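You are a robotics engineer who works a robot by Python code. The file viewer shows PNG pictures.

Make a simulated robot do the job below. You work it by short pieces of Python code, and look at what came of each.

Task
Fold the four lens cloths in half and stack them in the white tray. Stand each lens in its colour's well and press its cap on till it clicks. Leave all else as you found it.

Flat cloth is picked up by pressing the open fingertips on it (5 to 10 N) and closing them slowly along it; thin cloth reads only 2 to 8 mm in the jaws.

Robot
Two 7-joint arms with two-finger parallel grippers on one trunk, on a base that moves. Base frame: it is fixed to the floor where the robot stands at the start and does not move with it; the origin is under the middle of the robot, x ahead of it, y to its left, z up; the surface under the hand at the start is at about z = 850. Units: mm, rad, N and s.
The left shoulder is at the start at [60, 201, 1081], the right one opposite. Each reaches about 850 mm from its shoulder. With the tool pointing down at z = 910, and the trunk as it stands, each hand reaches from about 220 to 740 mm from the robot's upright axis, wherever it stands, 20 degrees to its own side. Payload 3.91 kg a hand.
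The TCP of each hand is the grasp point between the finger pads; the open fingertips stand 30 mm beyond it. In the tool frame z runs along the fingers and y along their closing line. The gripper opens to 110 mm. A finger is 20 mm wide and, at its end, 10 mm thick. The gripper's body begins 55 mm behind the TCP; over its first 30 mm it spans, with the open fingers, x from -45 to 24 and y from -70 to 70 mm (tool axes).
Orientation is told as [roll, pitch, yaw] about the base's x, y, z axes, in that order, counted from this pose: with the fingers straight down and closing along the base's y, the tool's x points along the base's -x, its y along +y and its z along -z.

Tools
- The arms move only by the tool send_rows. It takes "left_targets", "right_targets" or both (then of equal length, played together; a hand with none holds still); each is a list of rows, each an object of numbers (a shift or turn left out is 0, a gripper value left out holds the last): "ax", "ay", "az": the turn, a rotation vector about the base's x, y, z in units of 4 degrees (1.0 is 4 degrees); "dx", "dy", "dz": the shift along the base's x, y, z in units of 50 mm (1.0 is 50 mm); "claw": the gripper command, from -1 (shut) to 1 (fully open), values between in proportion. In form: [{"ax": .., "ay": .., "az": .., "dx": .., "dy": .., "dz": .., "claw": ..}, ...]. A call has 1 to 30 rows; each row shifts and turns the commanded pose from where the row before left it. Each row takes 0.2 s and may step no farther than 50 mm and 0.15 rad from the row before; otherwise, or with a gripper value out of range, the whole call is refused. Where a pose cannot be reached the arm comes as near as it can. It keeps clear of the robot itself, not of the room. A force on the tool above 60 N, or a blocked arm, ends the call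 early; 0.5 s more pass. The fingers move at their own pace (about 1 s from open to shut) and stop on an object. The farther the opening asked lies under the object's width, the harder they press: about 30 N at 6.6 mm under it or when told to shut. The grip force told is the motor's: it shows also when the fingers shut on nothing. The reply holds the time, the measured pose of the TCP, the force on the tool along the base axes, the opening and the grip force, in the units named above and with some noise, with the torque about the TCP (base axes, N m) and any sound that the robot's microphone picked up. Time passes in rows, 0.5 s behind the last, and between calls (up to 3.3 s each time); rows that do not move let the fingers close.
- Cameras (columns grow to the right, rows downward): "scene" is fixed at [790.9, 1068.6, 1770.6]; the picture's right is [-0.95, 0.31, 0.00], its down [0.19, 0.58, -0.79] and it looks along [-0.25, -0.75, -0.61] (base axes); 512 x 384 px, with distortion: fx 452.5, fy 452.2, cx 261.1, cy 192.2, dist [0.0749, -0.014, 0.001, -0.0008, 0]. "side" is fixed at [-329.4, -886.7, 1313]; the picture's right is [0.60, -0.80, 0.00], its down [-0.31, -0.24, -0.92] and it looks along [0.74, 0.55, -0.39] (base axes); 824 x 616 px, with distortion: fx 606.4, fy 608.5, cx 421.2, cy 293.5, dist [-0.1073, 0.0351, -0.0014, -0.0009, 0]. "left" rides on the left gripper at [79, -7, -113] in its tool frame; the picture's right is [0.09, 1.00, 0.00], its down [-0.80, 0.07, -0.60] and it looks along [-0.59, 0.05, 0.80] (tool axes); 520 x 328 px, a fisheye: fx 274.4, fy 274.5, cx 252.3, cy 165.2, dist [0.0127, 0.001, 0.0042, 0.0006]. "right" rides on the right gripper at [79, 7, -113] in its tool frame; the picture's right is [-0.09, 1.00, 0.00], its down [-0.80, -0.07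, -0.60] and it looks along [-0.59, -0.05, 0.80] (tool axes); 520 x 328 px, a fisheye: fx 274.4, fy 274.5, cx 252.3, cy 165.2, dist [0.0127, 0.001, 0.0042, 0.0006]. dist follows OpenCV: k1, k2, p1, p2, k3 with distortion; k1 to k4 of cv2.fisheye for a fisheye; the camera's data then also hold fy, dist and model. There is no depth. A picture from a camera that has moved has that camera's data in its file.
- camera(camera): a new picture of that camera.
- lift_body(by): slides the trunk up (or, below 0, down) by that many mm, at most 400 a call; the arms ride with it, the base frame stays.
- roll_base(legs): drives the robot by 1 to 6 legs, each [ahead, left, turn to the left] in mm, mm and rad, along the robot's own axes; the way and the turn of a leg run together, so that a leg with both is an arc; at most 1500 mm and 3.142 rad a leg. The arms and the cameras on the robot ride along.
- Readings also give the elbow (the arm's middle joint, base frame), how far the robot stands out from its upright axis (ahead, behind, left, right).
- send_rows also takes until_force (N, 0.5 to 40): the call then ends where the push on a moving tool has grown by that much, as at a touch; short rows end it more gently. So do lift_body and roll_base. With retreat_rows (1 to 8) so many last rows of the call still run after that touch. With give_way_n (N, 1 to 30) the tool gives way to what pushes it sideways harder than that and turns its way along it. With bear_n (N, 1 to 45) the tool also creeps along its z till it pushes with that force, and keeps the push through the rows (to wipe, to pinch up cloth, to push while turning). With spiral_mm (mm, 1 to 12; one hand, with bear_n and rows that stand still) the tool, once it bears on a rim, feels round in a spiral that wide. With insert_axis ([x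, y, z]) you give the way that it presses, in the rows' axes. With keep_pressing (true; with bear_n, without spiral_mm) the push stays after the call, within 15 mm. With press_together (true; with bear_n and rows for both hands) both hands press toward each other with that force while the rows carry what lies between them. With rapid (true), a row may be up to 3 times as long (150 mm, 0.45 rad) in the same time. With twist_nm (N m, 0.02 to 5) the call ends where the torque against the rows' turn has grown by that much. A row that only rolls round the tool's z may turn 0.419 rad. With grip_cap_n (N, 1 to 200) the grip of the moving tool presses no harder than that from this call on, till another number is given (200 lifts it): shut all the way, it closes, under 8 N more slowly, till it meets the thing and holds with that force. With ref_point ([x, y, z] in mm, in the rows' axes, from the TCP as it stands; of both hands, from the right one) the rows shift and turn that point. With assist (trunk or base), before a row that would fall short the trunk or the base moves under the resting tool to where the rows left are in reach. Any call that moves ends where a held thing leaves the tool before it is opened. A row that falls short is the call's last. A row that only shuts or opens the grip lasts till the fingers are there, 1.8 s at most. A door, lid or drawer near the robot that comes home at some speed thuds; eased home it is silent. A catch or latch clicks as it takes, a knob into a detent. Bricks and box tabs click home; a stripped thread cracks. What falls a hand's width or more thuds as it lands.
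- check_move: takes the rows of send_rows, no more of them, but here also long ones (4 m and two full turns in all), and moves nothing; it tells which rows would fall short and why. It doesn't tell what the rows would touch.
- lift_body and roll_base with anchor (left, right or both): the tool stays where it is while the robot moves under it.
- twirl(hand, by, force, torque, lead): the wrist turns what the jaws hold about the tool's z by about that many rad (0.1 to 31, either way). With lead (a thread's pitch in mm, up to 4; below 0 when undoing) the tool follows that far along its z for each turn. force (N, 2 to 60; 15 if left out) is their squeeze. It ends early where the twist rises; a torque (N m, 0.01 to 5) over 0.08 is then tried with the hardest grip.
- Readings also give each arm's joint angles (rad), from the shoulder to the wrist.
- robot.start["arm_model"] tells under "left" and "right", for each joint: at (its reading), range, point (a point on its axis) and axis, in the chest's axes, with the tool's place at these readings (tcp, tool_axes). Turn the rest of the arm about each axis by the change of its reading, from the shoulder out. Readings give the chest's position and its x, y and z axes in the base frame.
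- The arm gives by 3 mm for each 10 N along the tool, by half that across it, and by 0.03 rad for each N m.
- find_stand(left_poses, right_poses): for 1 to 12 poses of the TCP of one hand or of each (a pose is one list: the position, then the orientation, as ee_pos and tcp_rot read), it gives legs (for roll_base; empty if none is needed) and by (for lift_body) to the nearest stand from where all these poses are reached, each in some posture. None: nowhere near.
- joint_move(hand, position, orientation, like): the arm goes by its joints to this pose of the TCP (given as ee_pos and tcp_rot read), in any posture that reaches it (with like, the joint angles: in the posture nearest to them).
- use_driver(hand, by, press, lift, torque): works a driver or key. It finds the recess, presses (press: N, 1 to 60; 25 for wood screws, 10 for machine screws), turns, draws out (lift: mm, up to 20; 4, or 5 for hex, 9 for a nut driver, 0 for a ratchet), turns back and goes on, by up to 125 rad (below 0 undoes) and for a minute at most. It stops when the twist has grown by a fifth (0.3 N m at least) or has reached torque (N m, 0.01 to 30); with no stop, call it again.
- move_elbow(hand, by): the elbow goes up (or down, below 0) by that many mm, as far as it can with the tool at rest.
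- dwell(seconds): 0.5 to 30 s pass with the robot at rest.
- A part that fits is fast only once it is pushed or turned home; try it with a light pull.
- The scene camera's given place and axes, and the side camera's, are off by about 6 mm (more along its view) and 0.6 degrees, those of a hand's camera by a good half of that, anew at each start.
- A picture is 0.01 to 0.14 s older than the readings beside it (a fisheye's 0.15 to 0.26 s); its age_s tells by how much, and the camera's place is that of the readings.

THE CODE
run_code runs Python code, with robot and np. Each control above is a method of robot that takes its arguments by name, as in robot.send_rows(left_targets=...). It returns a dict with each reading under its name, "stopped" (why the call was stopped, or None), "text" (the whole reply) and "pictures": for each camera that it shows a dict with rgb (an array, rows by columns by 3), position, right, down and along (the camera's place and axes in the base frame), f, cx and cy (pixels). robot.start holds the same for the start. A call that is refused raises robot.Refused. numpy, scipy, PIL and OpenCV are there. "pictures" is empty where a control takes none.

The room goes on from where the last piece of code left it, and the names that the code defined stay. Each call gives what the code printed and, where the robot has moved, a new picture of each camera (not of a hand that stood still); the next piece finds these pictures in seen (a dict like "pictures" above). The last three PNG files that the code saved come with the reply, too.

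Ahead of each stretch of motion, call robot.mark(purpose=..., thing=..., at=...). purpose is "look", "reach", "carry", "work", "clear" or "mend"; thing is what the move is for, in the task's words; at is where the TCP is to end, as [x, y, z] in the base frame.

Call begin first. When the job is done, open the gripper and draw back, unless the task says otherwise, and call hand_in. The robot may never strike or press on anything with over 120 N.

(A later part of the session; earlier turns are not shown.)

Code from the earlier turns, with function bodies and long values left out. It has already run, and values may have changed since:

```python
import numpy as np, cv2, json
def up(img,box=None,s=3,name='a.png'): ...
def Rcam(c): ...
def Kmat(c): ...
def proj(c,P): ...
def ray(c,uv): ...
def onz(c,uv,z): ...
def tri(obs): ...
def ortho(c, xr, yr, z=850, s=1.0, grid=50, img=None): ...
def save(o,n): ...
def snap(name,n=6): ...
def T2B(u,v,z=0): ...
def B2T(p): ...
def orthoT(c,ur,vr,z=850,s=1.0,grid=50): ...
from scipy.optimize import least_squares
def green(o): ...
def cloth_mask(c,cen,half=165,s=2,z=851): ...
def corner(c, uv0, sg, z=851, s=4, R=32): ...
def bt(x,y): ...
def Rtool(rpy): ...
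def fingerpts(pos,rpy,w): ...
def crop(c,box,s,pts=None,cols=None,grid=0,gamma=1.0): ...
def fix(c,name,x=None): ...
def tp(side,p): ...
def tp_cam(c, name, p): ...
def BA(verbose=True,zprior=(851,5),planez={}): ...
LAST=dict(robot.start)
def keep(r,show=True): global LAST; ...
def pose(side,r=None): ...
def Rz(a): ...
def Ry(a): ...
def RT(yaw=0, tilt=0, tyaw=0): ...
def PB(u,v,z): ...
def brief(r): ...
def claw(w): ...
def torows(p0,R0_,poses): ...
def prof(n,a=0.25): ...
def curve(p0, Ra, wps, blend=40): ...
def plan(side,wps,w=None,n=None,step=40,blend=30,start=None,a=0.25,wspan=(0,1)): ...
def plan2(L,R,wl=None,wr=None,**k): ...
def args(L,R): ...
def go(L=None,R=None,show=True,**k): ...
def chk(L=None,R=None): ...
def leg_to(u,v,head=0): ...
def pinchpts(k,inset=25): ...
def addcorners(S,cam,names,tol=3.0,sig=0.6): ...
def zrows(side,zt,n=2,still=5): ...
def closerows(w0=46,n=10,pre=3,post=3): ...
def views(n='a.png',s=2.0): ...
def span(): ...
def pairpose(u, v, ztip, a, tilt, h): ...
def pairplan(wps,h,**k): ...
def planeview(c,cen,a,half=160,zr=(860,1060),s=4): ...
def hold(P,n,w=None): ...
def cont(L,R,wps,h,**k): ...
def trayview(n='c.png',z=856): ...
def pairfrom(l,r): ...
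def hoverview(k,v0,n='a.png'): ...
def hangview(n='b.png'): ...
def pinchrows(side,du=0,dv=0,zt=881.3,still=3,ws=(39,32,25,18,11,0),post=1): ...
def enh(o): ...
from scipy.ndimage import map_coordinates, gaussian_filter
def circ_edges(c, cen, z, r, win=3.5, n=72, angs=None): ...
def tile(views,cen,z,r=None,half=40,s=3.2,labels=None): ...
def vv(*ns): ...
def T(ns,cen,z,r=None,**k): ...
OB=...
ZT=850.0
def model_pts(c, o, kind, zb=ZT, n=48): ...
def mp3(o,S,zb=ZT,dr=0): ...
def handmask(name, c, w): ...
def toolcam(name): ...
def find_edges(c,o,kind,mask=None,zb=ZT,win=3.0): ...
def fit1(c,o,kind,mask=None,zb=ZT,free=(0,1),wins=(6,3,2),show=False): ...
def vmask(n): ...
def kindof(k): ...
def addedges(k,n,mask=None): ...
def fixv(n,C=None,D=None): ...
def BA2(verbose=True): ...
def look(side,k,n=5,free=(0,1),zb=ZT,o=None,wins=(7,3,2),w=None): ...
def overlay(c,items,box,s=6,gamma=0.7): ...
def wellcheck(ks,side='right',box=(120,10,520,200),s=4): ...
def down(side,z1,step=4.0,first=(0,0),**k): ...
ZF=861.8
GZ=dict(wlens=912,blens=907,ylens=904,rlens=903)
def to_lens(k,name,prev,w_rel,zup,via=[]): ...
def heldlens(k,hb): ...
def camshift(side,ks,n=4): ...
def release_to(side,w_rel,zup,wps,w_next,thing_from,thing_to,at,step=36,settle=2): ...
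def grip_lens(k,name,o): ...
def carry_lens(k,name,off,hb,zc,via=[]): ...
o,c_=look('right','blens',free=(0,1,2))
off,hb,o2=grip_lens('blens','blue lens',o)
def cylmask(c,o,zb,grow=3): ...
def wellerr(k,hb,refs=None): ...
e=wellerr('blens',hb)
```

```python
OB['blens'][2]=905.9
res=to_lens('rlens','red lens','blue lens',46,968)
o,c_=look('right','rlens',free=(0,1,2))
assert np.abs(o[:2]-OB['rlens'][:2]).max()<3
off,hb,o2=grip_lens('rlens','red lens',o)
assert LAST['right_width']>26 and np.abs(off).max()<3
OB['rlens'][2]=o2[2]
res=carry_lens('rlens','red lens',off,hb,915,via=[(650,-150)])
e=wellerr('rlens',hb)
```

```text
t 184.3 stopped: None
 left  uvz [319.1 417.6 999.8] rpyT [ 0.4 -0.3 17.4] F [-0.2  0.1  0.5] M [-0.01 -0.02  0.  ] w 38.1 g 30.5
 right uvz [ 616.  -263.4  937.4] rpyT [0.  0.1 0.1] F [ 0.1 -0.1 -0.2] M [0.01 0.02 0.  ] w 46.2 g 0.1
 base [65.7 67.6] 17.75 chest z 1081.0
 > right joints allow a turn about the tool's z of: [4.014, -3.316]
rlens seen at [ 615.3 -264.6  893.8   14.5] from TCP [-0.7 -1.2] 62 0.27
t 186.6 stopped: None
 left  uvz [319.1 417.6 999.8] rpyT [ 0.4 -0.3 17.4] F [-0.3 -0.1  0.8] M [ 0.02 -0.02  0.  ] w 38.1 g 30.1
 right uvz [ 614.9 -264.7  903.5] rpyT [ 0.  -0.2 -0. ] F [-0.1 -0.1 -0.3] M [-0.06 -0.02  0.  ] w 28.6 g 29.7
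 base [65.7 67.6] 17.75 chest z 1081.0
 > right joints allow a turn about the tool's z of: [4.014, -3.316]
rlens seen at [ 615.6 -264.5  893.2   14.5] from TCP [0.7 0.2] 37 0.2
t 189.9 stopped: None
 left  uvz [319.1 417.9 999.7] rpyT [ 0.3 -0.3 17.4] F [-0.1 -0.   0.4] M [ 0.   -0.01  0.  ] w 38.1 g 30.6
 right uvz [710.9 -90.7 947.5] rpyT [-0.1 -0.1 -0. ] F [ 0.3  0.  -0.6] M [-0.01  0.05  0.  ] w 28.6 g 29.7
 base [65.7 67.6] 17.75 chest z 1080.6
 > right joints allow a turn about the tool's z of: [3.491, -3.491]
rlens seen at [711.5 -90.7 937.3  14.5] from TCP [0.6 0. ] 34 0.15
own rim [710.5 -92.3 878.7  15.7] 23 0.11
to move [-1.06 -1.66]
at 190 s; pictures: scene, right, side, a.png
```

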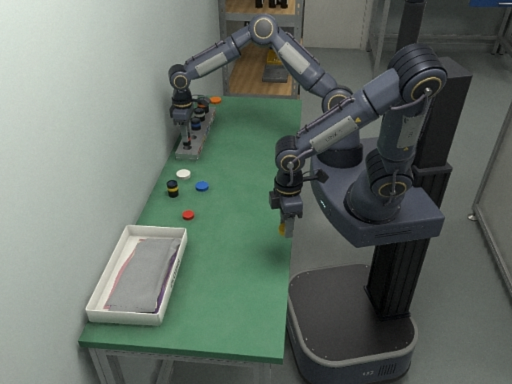

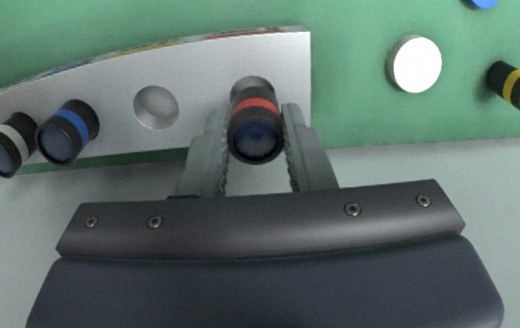

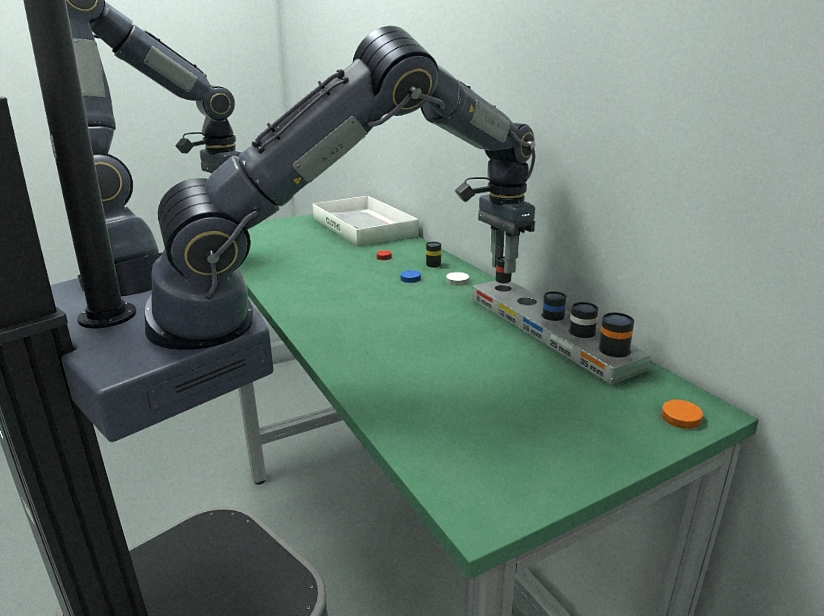

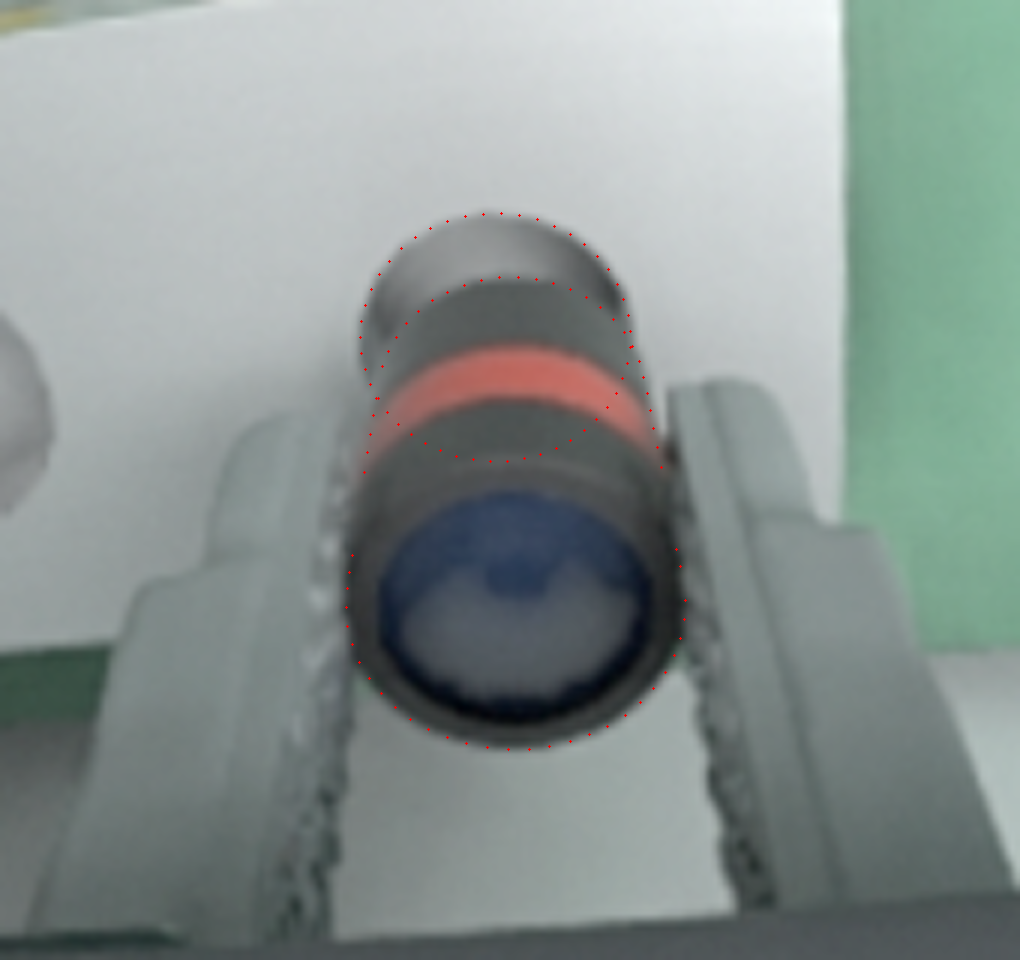

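```python
res=down('right',ZF+hb-4,4.5,first=tuple(e),until_force=5)
zb=pose('right')[0][2]-hb;print('lens bottom',zb);PLACED={'r':B2T(pose('right')[0])[:2]+off}
assert zb<864
res=to_lens('ylens','yellow lens','red lens',44,958)
o,c_=look('right','ylens',free=(0,1,2))
save(overlay(c_,[(o,'lens',ZT)],(150,30,360,200),5),'a.png')
```

```text
t 192.4 stopped: stopped in row 9 (right hand): the force on the tool changed by as much as was asked; the commanded pose now lies on the row's line, as far along as the tool got
 left  uvz [319.2 418.  999.7] rpyT [ 0.3 -0.3 17.4] F [-0.2  0.1  0.4] M [-0.01 -0.02  0.  ] w 38.1 g 29.5
 right uvz [709.9 -92.1 915.5] rpyT [-0.1 -0.1 -0. ] F [ 0.3 -0.1  0.3] M [ 0.01 -0.02  0.01] w 28.6 g 29.7
 base [65.7 67.6] 17.75 chest z 1081.0
 > right joints allow a turn about the tool's z of: [3.491, -3.665]
 > stopped in row 9 (right hand): the force on the tool changed by as much as was asked; the commanded pose now lies on the row's line, as far along as the tool got
lens bottom 862.0
t 195.9 stopped: None
 left  uvz [318.8 418.6 999.5] rpyT [ 0.3 -0.3 17.4] F [-0.1  0.3  0.4] M [-0.04 -0.02  0.01] w 38.1 g 29.9
 right uvz [700.6 156.6 944.1] rpyT [-0.2  0.  -0. ] F [0. 0. 0.] M [-0.02 -0.01  0.01] w 48.6 g 0.2
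 base [65.7 67.6] 17.75 chest z 1080.9
 > right joints allow a turn about the tool's z of: [2.618, -3.84]
ylens seen at [701.6 154.6 900.1  16.4] from TCP [ 1.1 -2. ] 62 0.29
at 196 s; pictures: scene, right, side, a.png
```

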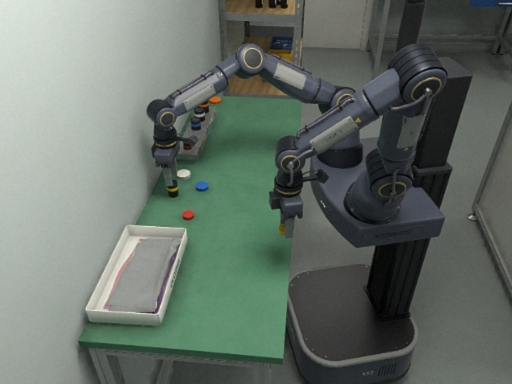

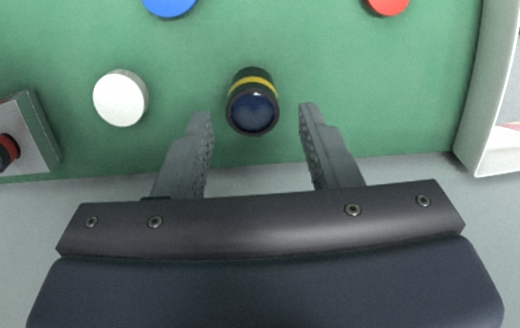

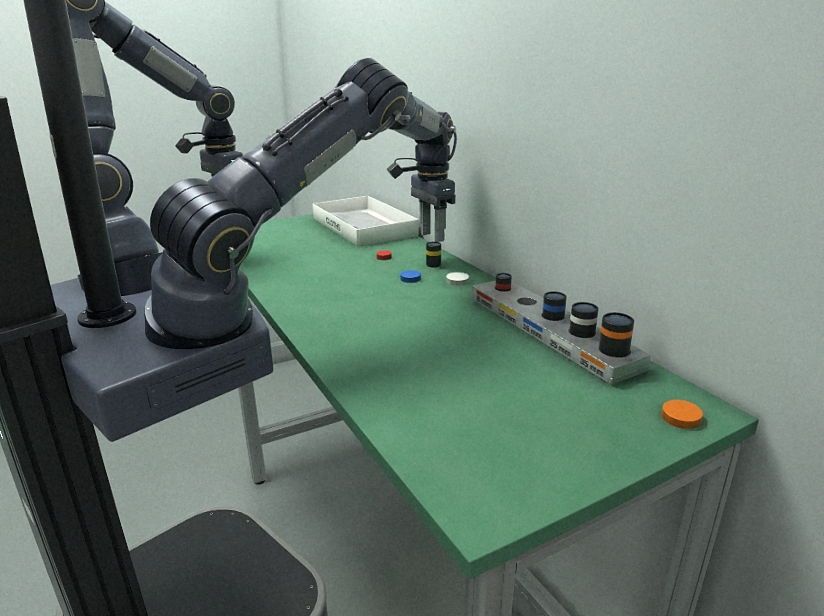

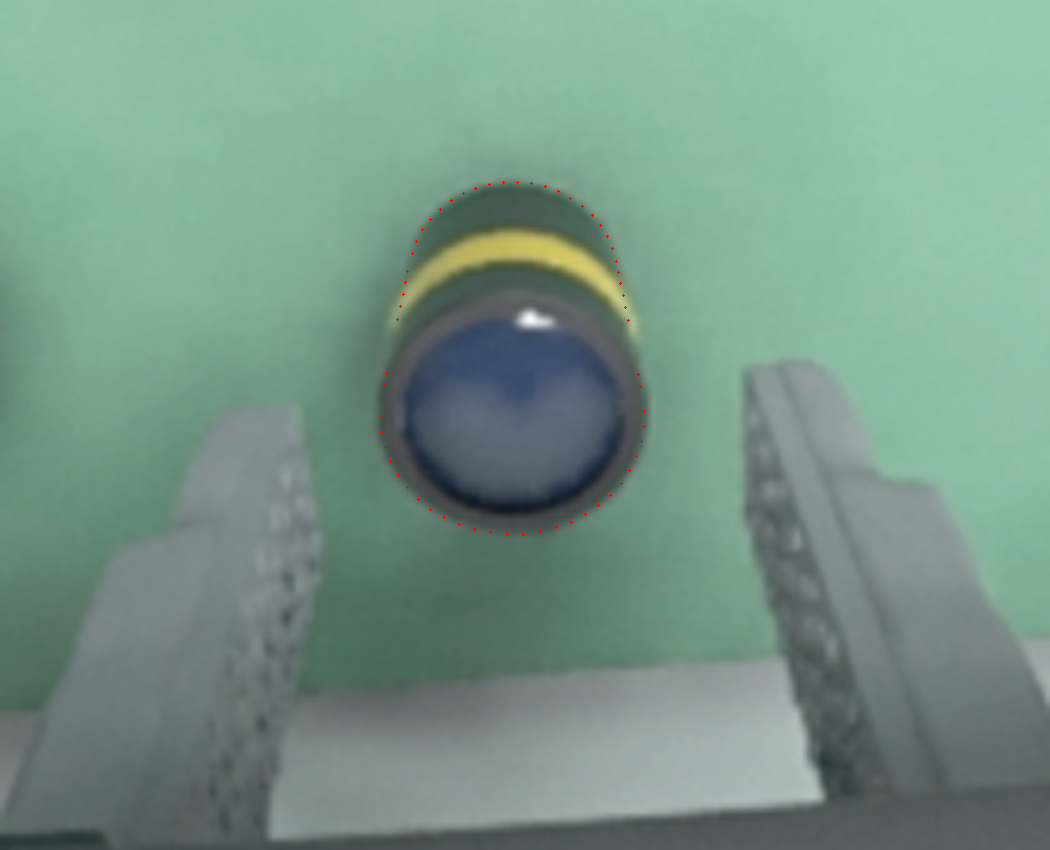

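```python
off,hb,o2=grip_lens('ylens','yellow lens',o)
assert LAST['right_width']>30 and np.abs(off).max()<3
OB['ylens'][2]=o2[2];OB['ywell'][1]-=1.3;OB['ywell'][0]-=0.4
res=carry_lens('ylens','yellow lens',off,hb,928)
e=wellerr('ylens',hb)
```

```text
t 198.6 stopped: None
 left  uvz [319.  418.5 999.5] rpyT [ 0.3 -0.3 17.4] F [-0.1  0.2  0.6] M [-0.02 -0.01  0.01] w 38.1 g 30.1
 right uvz [702.4 154.1 903.8] rpyT [ 0.1  0.2 -0. ] F [-0.  -0.2 -0.1] M [ 0.03 -0.03  0.01] w 33.2 g 30.2
 base [65.7 67.6] 17.75 chest z 1080.9
 > right joints allow a turn about the tool's z of: [2.793, -3.84]
ylens seen at [701.6 154.1 899.6  16.4] from TCP [-0.9  0. ] 37 0.19
t 202.5 stopped: None
 left  uvz [319.2 417.7 999.7] rpyT [ 0.3 -0.3 17.4] F [-0.3 -0.1  0.5] M [ 0.01 -0.03  0.01] w 38.1 g 30.6
 right uvz [ 711.8 -164.8  948.4] rpyT [-0.1 -0.3 -0. ] F [-0.1 -0.  -0.8] M [ 0.02 -0.01  0.01] w 33.2 g 29.7
 base [65.7 67.6] 17.75 chest z 1081.4
 > right joints allow a turn about the tool's z of: [3.491, -3.491]
ylens seen at [ 711.3 -164.9  943.9   16.4] from TCP [-0.5 -0. ] 35 0.19
own rim [ 710.7 -163.4  878.7   17.7] 22 0.15
to move [-0.61  1.43]
at 203 s; pictures: scene, right, side, a.png
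```

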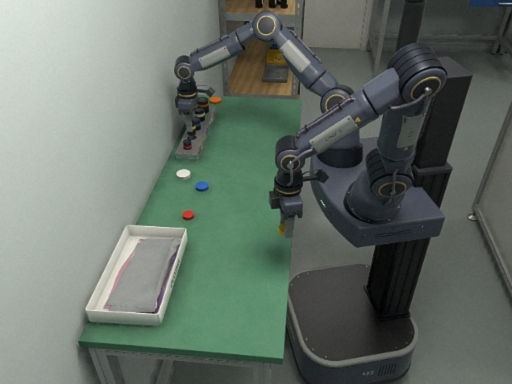

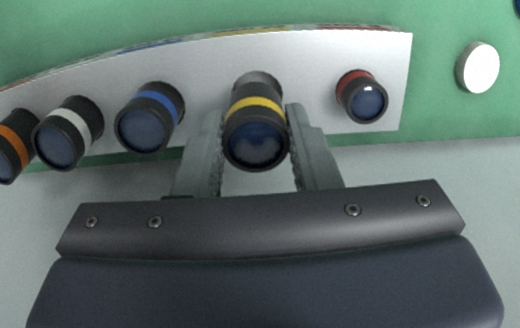

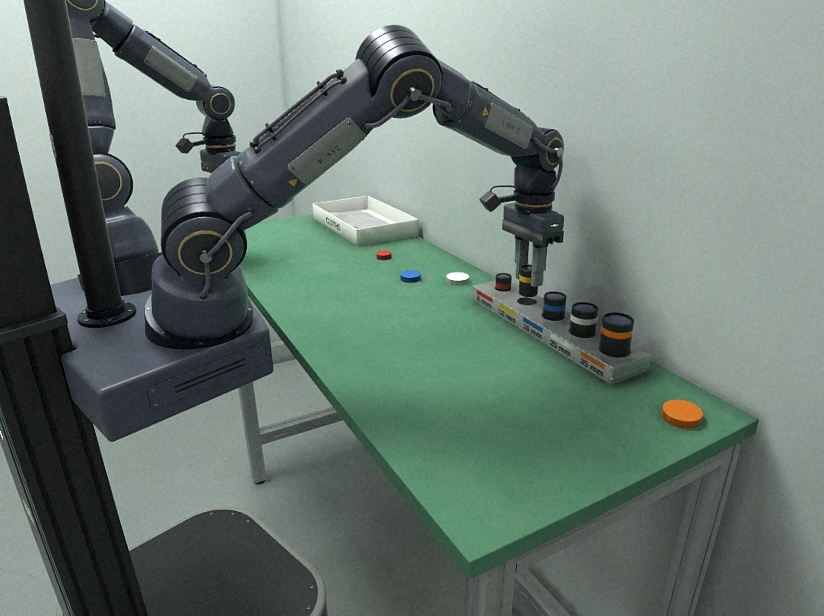

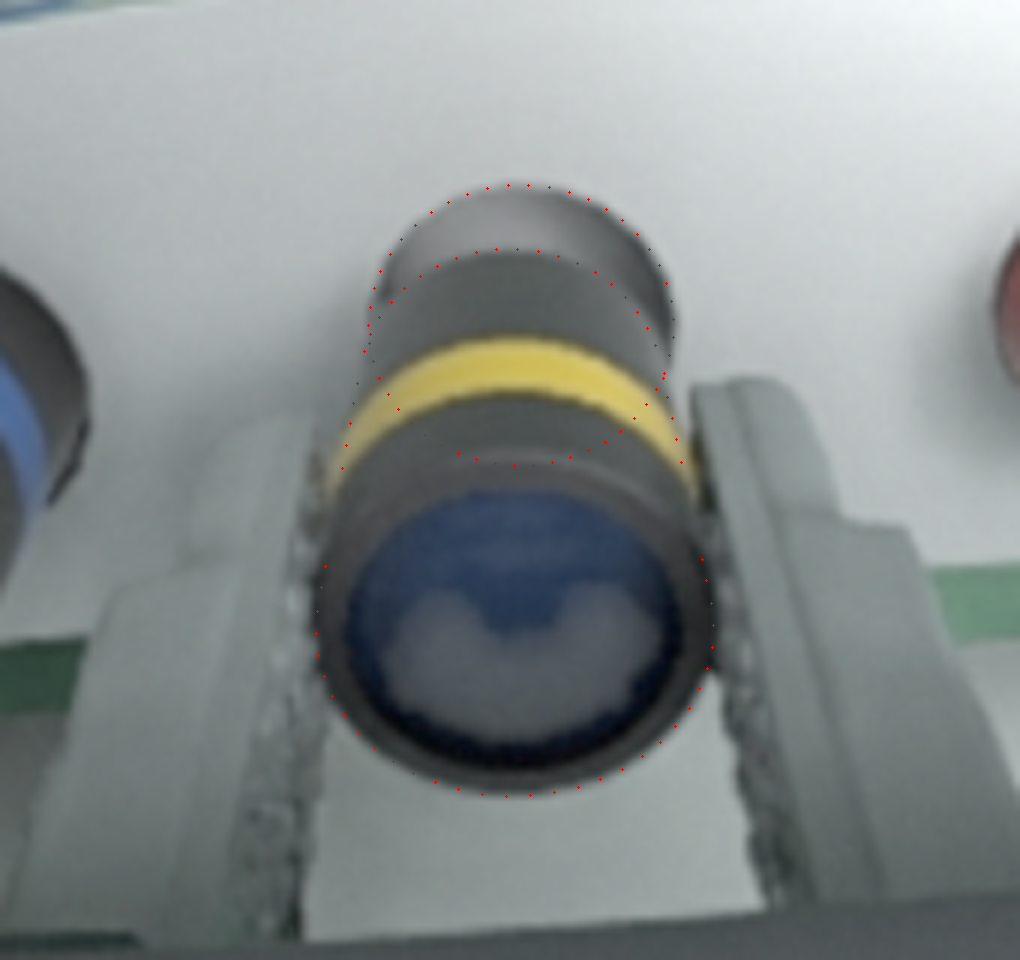

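```python
res=down('right',ZF+hb-4,4.5,first=tuple(e),until_force=5)
zb=pose('right')[0][2]-hb;print('lens bottom',zb);PLACED['y']=B2T(pose('right')[0])[:2]+off
assert zb<864
def to_cap(k,name,prev,w_rel,zup,via=[]):
    o=OB[k]
    return release_to('right',w_rel,zup,via+[(PB(o[0],o[1],935),RT(0)),(PB(o[0],o[1],908),None)],2*o[3]+16,prev,name,PB(o[0],o[1],882.5))
res=to_cap('wcap','white cap','yellow lens',45,965,via=[(PB(700,-30,965),RT(0))])
o,c_=look('right','wcap',free=(0,1,2))
save(overlay(c_,[(o,'cap',ZT)],(150,30,360,200),5),'a.png')
```

```text
t 205.1 stopped: stopped in row 9 (right hand): the force on the tool changed by as much as was asked; the commanded pose now lies on the row's line, as far along as the tool got
 left  uvz [319.1 417.8 999.7] rpyT [ 0.3 -0.3 17.4] F [-0.2  0.   0.4] M [ 0.   -0.03  0.01] w 38.1 g 30.2
 right uvz [ 710.9 -163.1  915.8] rpyT [-0.1 -0.3 -0. ] F [0.1 0.  0.5] M [0.01 0.01 0.  ] w 33.2 g 29.7
 base [65.7 67.6] 17.75 chest z 1081.4
 > right joints allow a turn about the tool's z of: [3.491, -3.491]
 > stopped in row 9 (right hand): the force on the tool changed by as much as was asked; the commanded pose now lies on the row's line, as far along as the tool got
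lens bottom 862.0
t 208.5 stopped: None
 left  uvz [318.8 418.2 999.6] rpyT [ 0.3 -0.3 17.4] F [-0.2  0.   0.4] M [ 0.   -0.03  0.  ] w 38.1 g 30.3
 right uvz [694.6  46.8 908. ] rpyT [ 0.1  0.1 -0. ] F [-0.1  0.2 -0.2] M [-0.02 -0.01  0.  ] w 64.0 g 0.1
 base [65.7 67.6] 17.75 chest z 1081.4
 > right joints allow a turn about the tool's z of: [3.142, -3.84]
wcap seen at [695.9  45.1 860.7  23.8] from TCP [ 1.3 -1.7] 60 0.15
at 209 s; pictures: scene, right, side, a.png
```

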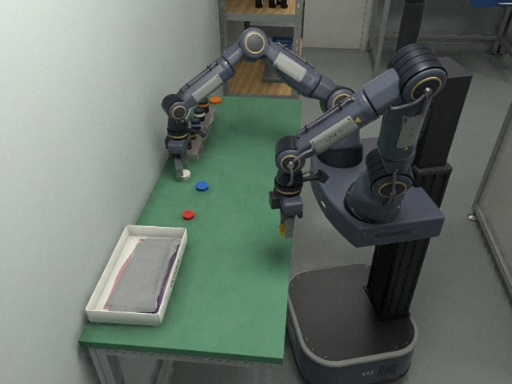

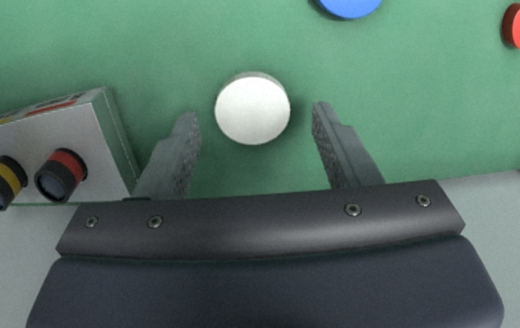

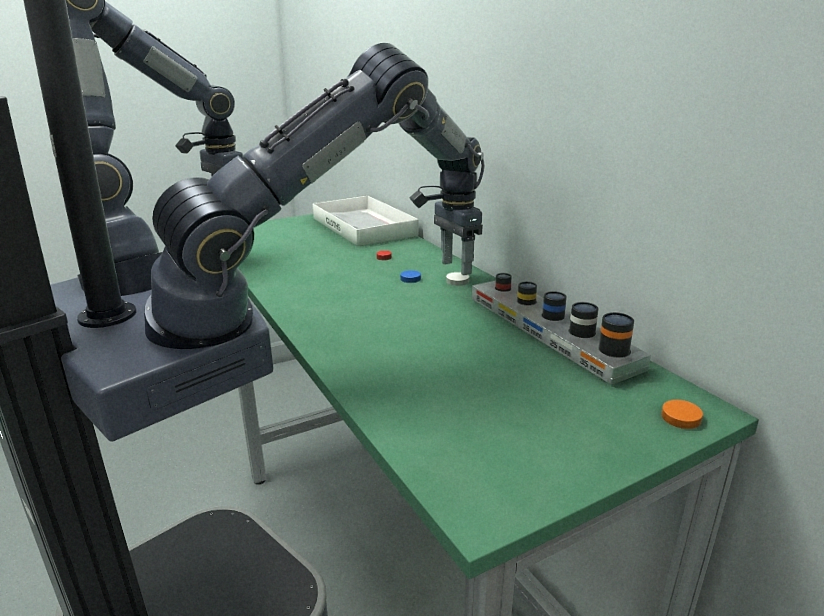

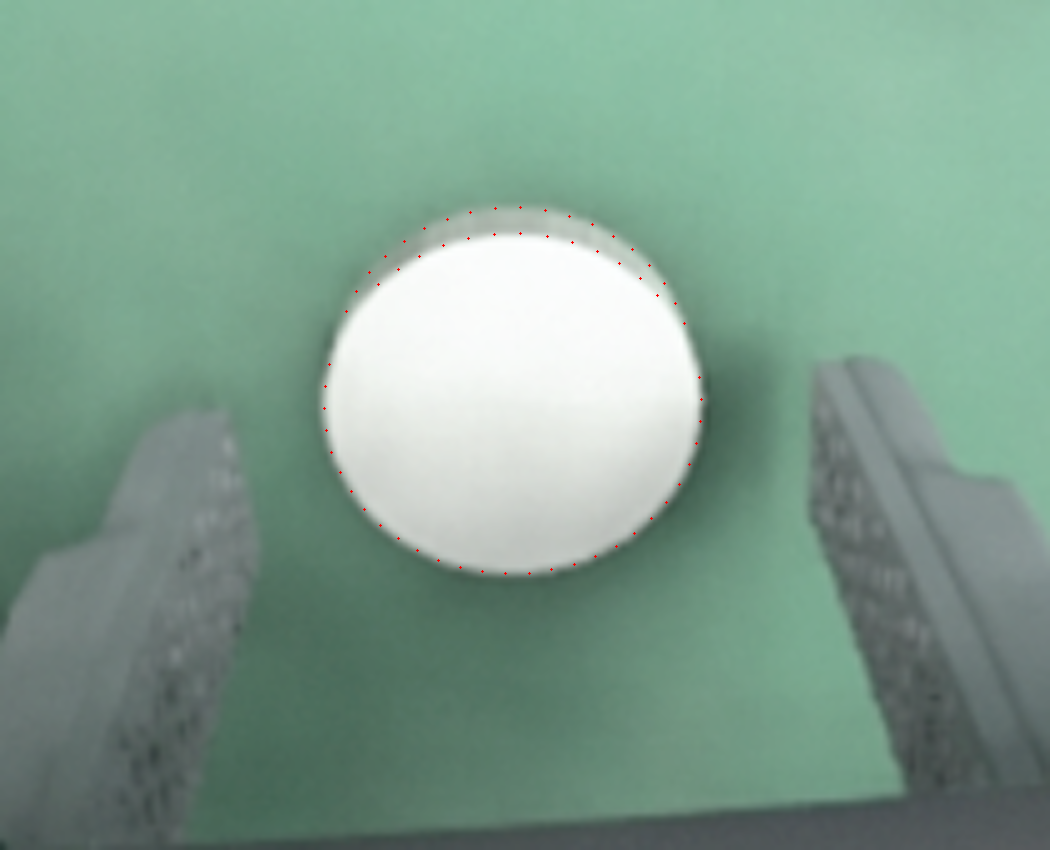

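```python
PLACED.update(w=np.array([711.6,-307.4]),b=np.array([711.9,-235.9]),o=np.array([712.3,-378.4]))
TOP={k:862+OB[k+'lens'][2]-ZT for k in 'rybwo'};print(TOP,PLACED)
def grip_cap(side,k,name,o):
    key='L' if side=='left' else 'R'
    robot.mark(purpose='reach',thing=name,at=PB(o[0],o[1],882.4).tolist())
    P=plan(side,[(PB(o[0],o[1],896),RT(0)),(PB(o[0],o[1],882.4),None)],None,n=5,blend=4);P=hold(hold(P,1),2,0)
    go(**{key:P})
    o2,c_=look(side,k,o=o,wins=(4,3,2),free=(0,1));t=B2T(pose(side)[0])
    return np.array([o2[0]-t[0],0.0]),t[2]-ZT,o2
def carry_cap(side,k,name,off,hb,zc,via=[],gap=22):
    key='L' if side=='left' else 'R';t=B2T(pose(side)[0]);x,y=PLACED[k[0]]-off
    robot.mark(purpose='carry',thing=name,at=PB(x,y,TOP[k[0]]-8+hb).tolist())
    P=plan(side,[(PB(t[0],t[1],min(zc,915)+hb),RT(0))]+[(PB(a,b,zc+hb),None) for a,b in via]+[(PB(x,y,zc+hb),None),(PB(x,y,TOP[k[0]]+gap+hb),None)],step=34,blend=16)
    return go(**{key:hold(P,2)})
off,hb,o2=grip_cap('right','wcap','white cap',o)
assert LAST['right_width']>44 and np.abs(off).max()<3
res=carry_cap('right','wcap','white cap',off,hb,958,via=[(700,-40)])
t=B2T(pose('right')[0]);zb=t[2]-hb
oc,c_=look('right','wcap',6,o=[t[0]+off[0],t[1],zb+11,23.8],zb=zb,wins=(4,3,2))
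save(overlay(c_,[(oc,'cap',zb),([*PLACED['w'],TOP['w'],20.4],'well',ZT),([*PLACED['w'],TOP['w'],20.4],'lens',878.7)],(170,20,340,190),7),'a.png')
```

```text
{'r': np.float64(905.2493439718769), 'y': np.float64(911.5576360346304), 'b': 917.9000000000001, 'w': 923.4000000000001, 'o': np.float64(930.6410292680143)} {'r': array([710.61669073, -92.10433857]), 'y': array([ 710.04057211, -163.14748296]), 'w': array([ 711.6, -307.4]), 'b': array([ 711.9, -235.9]), 'o': array([ 712.3, -378.4])}
t 211.2 stopped: None
 left  uvz [319.  418.3 999.6] rpyT [ 0.3 -0.3 17.4] F [-0.1 -0.2  0.6] M [ 0.03 -0.01  0.01] w 38.1 g 30.1
 right uvz [695.9  45.2 882.7] rpyT [ 0.1 -0.3 -0.1] F [-0.1 -0.1 -0.2] M [ 0.01 -0.01  0.  ] w 46.4 g 30.0
 base [65.7 67.6] 17.75 chest z 1081.4
 > right joints allow a turn about the tool's z of: [3.142, -3.84]
wcap seen at [696.5  45.2 860.7  23.8] from TCP [0.6 0. ] 45 0.31
t 215.1 stopped: None
 left  uvz [319.2 417.5 999.8] rpyT [ 0.4 -0.3 17.4] F [-0.1  0.1  0.5] M [-0.01 -0.01  0.01] w 38.1 g 30.2
 right uvz [ 711.1 -308.2  977.5] rpyT [ 0.   0.3 -0.1] F [-0.1  0.1 -0.3] M [-0.01 -0.01  0.  ] w 46.4 g 29.7
 base [65.7 67.6] 17.75 chest z 1080.9
 > right joints allow a turn about the tool's z of: [3.491, -2.967]
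wcap seen at [ 711.  -308.4  955.8   23.8] from TCP [-0.1 -0.2] 43 0.27
at 215 s; pictures: scene, right, side, a.png
```

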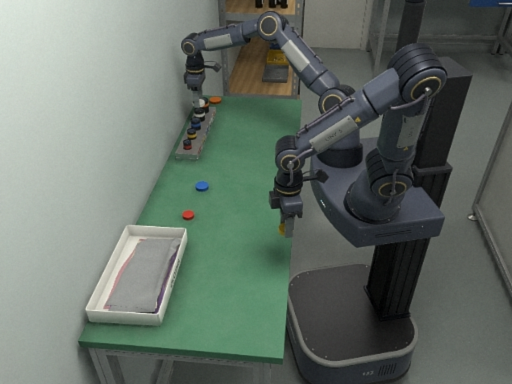

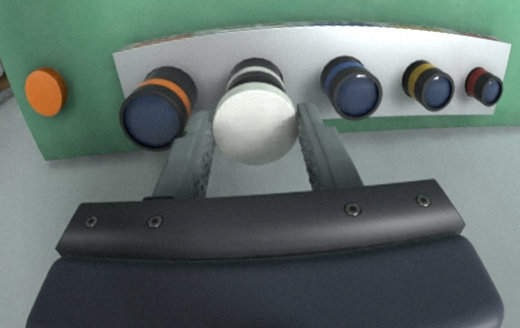

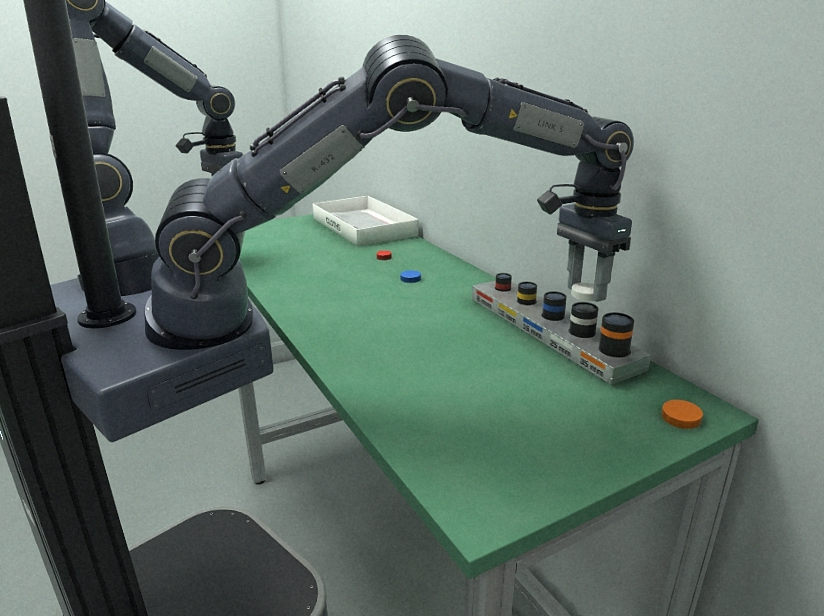

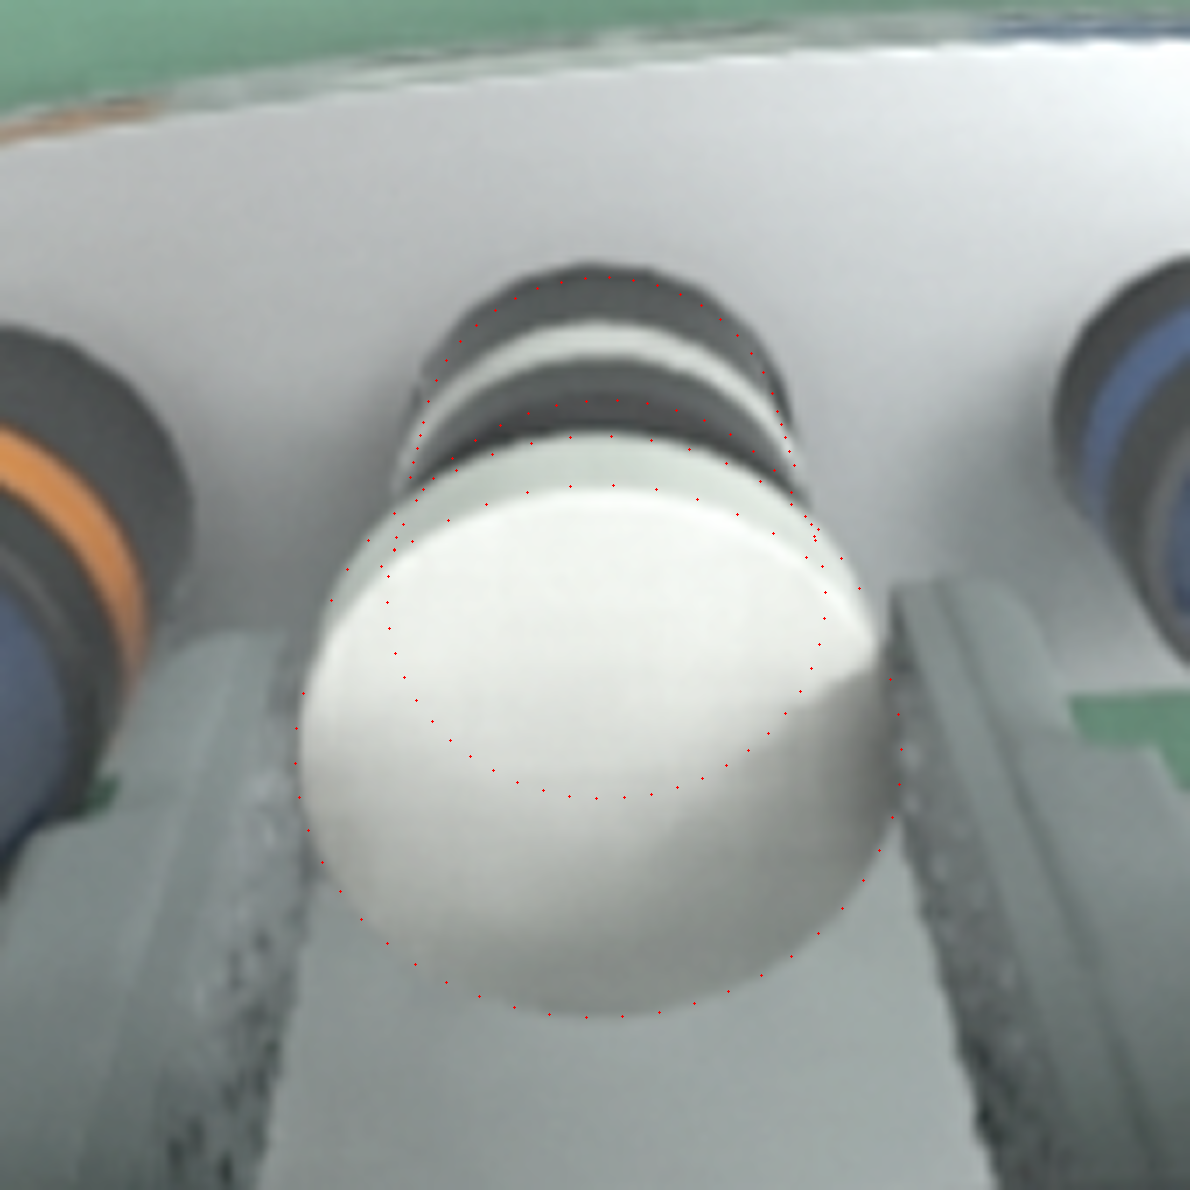

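```python
def arc_fit(c,o,z,r,mask,free='uv',half=1.25,wins=(3,2,1.5),pol=0):
    cu=B2T(c['position']);a0=np.arctan2(cu[1]-o[1],cu[0]-o[0]);A=a0+np.linspace(-half,half,31);x=np.array([o[0],o[1],z,r],float);img=c['rgb'].astype(float)
    idx=['uvzr'.index(f) for f in free]
    def P(x,A): return proj(c,T2B(x[0]+x[3]*np.cos(A),x[1]+x[3]*np.sin(A),x[2]))
    for w in wins:
        p=P(x,A);t=P(x,A+0.02)-p;n=np.c_[t[:,1],-t[:,0]];n/=np.linalg.norm(n,axis=1)[:,None]
        up_=P(x+[0,0,1,0],A)-p;n*=np.sign((n*up_).sum(1))[:,None]
        ss=np.arange(-w,w+1e-6,0.1);Q=p[:,None]+n[:,None]*ss[None,:,None]
        I=np.stack([map_coordinates(img[...,k],[Q[...,1].ravel(),Q[...,0].ravel()],order=3,mode='nearest') for k in range(3)],-1).reshape(len(A),len(ss),3).max(-1)
        G=gaussian_filter(I,(0,3),order=(0,1),mode='nearest')*10;G=abs(G) if pol==0 else G*pol;k=G.argmax(1);q=Q[np.arange(len(A)),k]
        ok=(k>2)&(k<len(ss)-3)&(G.max(1)>6)
        if mask is not None: ok&=mask[p[:,1].astype(int),p[:,0].astype(int)]==0
        if ok.sum()<6: return None,0,9
        def res(y):
            xx=x.copy();xx[idx]=y;return ((P(xx,A[ok])-q[ok])*n[ok]).sum(1)
        s=least_squares(res,x[idx],loss='cauchy',f_scale=0.3);x[idx]=s.x
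    return x,int(ok.sum()),round(float(np.median(abs(res(s.x)))),2)
# band heights, from pictures of the lenses on the table
BAND={}
for k,ns in dict(o=['S19r','S12l','S4l'],y=['S19r','S12r','S4r'],r=['S2l','S3l','S0r'],b=['S3l','S3r','S0r'],w=['S3r','S0r']).items():
    out=[]
    for n in ns:
        c=vv(n)[0];o,N,e=fit1(c,OB[k+'lens'],'lens',vmask(n),free=(0,1,2),wins=(4,3,2));h=OB[k+'lens'][2]-ZT
        a=arc_fit(c,o,ZT+0.68*h-4,o[3]+0.3,vmask(n),'z',wins=(4,2,1.5),pol=1)[0];b=arc_fit(c,o,ZT+0.68*h+5,o[3]+0.3,vmask(n),'z',wins=(4,2,1.5),pol=-1)[0]
        out.append([np.nan if a is None else a[2]-ZT,np.nan if b is None else b[2]-ZT,o[2]-ZT])
    print(k,np.round(out,1).tolist());BAND[k]=np.nanmedian(out,0)
def lenspos(c,k,mask):
    o=PLACED[k];r=OB[k+'lens'][3]+0.3
    a=arc_fit(c,o,862+BAND[k][0],r,mask,pol=1);b=arc_fit(c,o,862+BAND[k][1],r,mask,pol=-1);w=arc_fit(c,o,878.7,OB[k+'well'][3],mask,pol=-1,half=1.4)
    for nm,q in(('band low',a),('band up',b),('well',w)): print(nm,None if q[0] is None else q[0][:2].round(2),q[1:])
    return np.mean([q[0][:2] for q in(a,b) if q[0] is not None],0)
m=cylmask(c_,oc,zb,2)|handmask('right',c_,LAST['right_width'])
lp=lenspos(c_,'w',m);print('lens',lp,'cap',oc[:2],'move',lp-oc[:2])
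```

```text
o [[46.3, 57.7, 69.8], [45.8, 56.5, 68.2], [45.8, 56.5, 68.0]]
y [[25.9, 36.6, 49.2], [25.8, 36.6, 48.9], [25.5, 36.4, 47.6]]
r [[20.1, 30.5, 42.9], [19.5, 30.5, 42.3], [18.5, 31.0, 42.0]]
b [[31.7, 42.6, 54.5], [31.3, 42.3, 53.5], [31.3, 42.6, 54.1]]
w [[37.2, 48.8, 60.8], [37.2, 48.6, 59.8]]
band low [ 711.47 -307.78] (31, 0.2)
band up [ 711.43 -307.83] (27, 0.09)
well [ 711.25 -307.51] (30, 0.15)
lens [ 711.45022894 -307.80513931] cap [ 711.02508146 -308.358462  ] move [0.42514748 0.55332269]
at 215 s; pictures: none, as the robot has not moved
```

```python
robot.mark(purpose='work',thing='white cap',at=PB(*lp,TOP['w']-8+hb).tolist())
res=down('right',TOP['w']+hb-11,3.5,first=tuple(lp-oc[:2]),until_force=5)
print('cap bottom below lens top',TOP['w']-(pose('right')[0][2]-hb))
save(crop(fix(snap('side',4),'side'),(520,260,660,370),9),'b.png')
```

```text
t 217.8 stopped: stopped in row 10 (right hand): the force on the tool changed by as much as was asked; the commanded pose now lies on the row's line, as far along as the tool got
 left  uvz [319.2 417.5 999.8] rpyT [ 0.4 -0.3 17.4] F [-0.2  0.1  0.5] M [-0.01 -0.02  0.01] w 38.1 g 29.9
 right uvz [ 711.7 -307.5  948.4] rpyT [ 0.   0.3 -0.1] F [0.3 0.  0.9] M [-0.03  0.03  0.  ] w 46.4 g 29.3
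 base [65.7 67.6] 17.75 chest z 1081.7
 > right joints allow a turn about the tool's z of: [3.491, -2.967]
 > stopped in row 10 (right hand): the force on the tool changed by as much as was asked; the commanded pose now lies on the row's line, as far along as the tool got
cap bottom below lens top 7.700000000000159
at 218 s; pictures: scene, right, side, b.png
```

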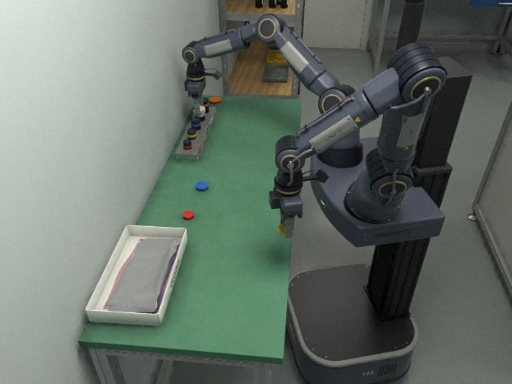

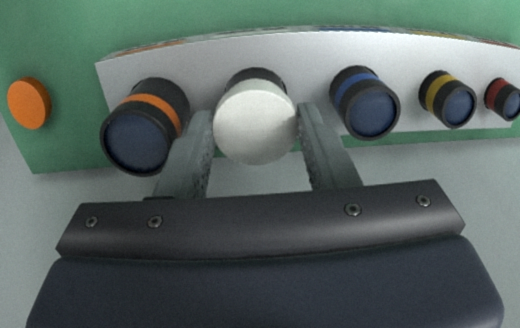

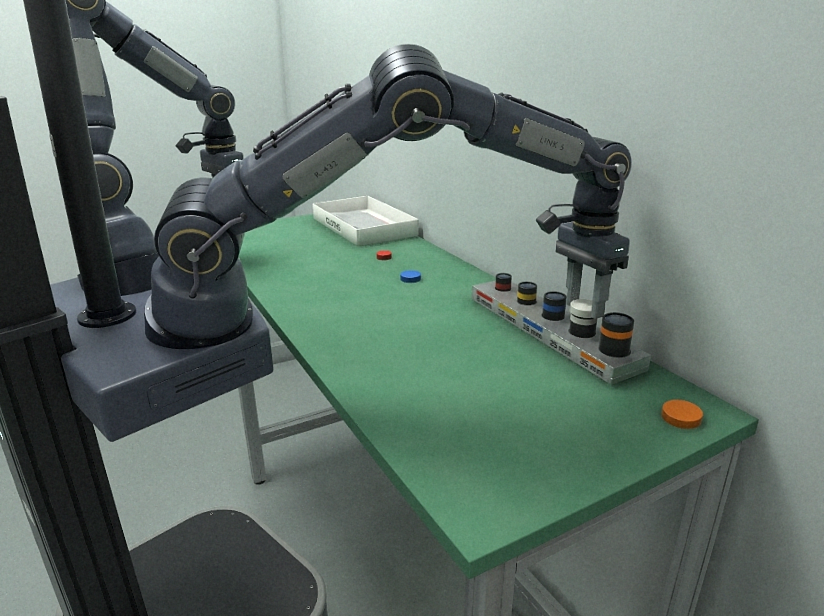

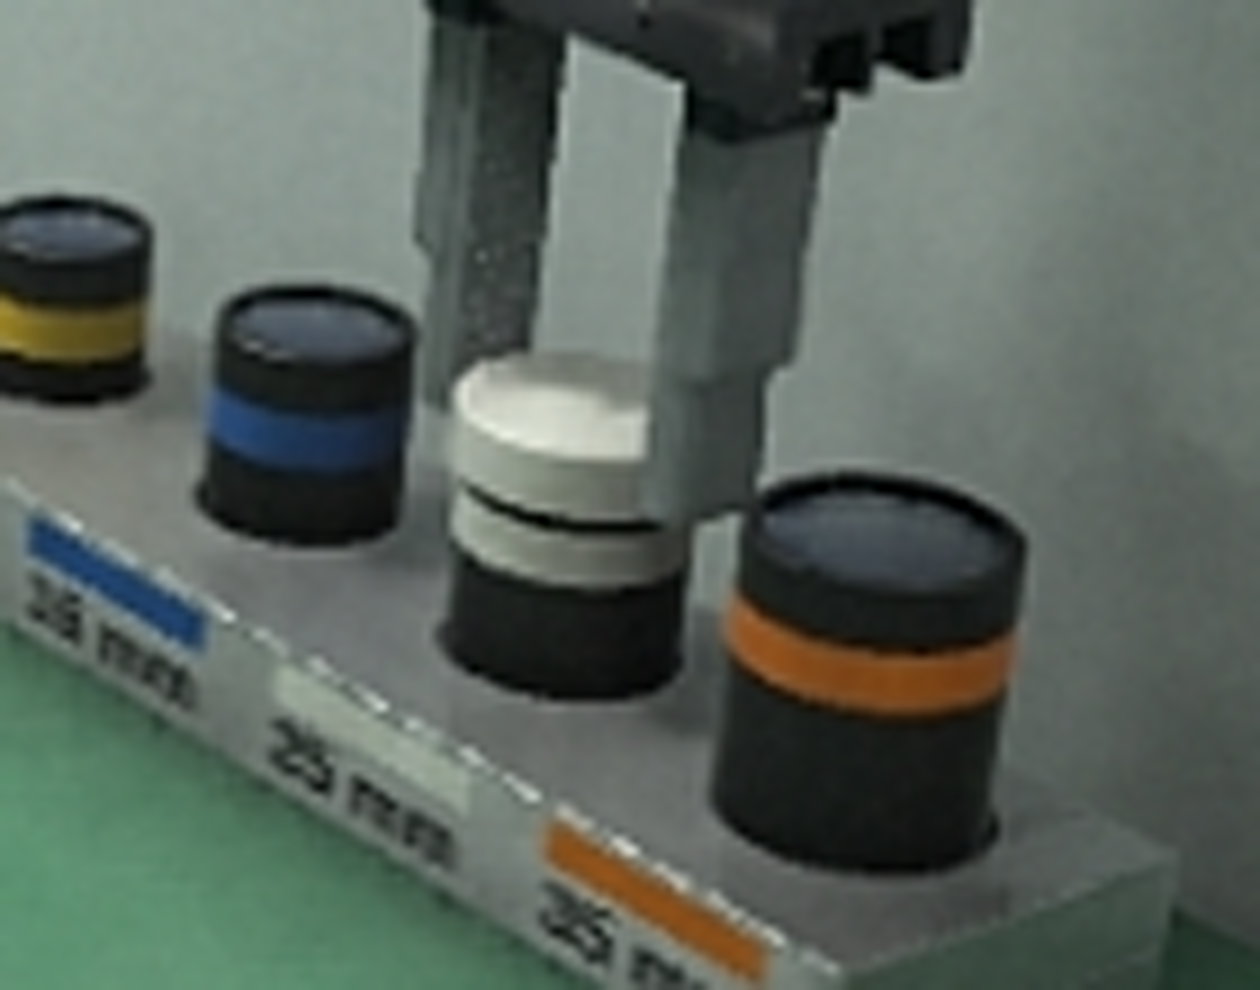

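```python
z0=pose('right')[0][2]
res=down('right',z0-11,1.2,until_force=25)
print('cap bottom below lens top',TOP['w']-(pose('right')[0][2]-hb));print(res.keys())
save(crop(fix(snap('side',4),'side'),(520,260,660,370),9),'b.png')
```

```text
t 220.1 stopped: None
 left  uvz [318.1 418.4 999.5] rpyT [ 0.3 -0.3 17.4] F [-0.2  0.4  0.7] M [-0.05 -0.01  0.01] w 38.1 g 29.3
 right uvz [ 712.  -307.5  947.1] rpyT [-0.1  0.  -0.1] F [-3.4  0.1 19. ] M [0.05 0.12 0.  ] w 46.4 g 29.7
 base [65.7 67.6] 17.75 chest z 1081.9
 > right joints allow a turn about the tool's z of: [3.491, -2.967]
 > heard: snap
cap bottom below lens top 9.000000000000114
dict_keys(['stopped', 'text', 'time', 'left_ee_pos', 'left_tcp_rot', 'left_wrist_force', 'left_ft_torque', 'left_width', 'left_finger_force', 'left_joint angles', 'left_elbow', 'right_ee_pos', 'right_tcp_rot', 'right_wrist_force', 'right_ft_torque', 'right_width', 'right_finger_force', 'right_joint angles', 'right_elbow', "right joints allow a turn about the tool's z of", 'trunk travel left (down, up)', 'robot x, y, heading', 'stands out', 'chest position', 'chest axes', 'heard', 'pictures'])
at 220 s; pictures: scene, side, b.png
```

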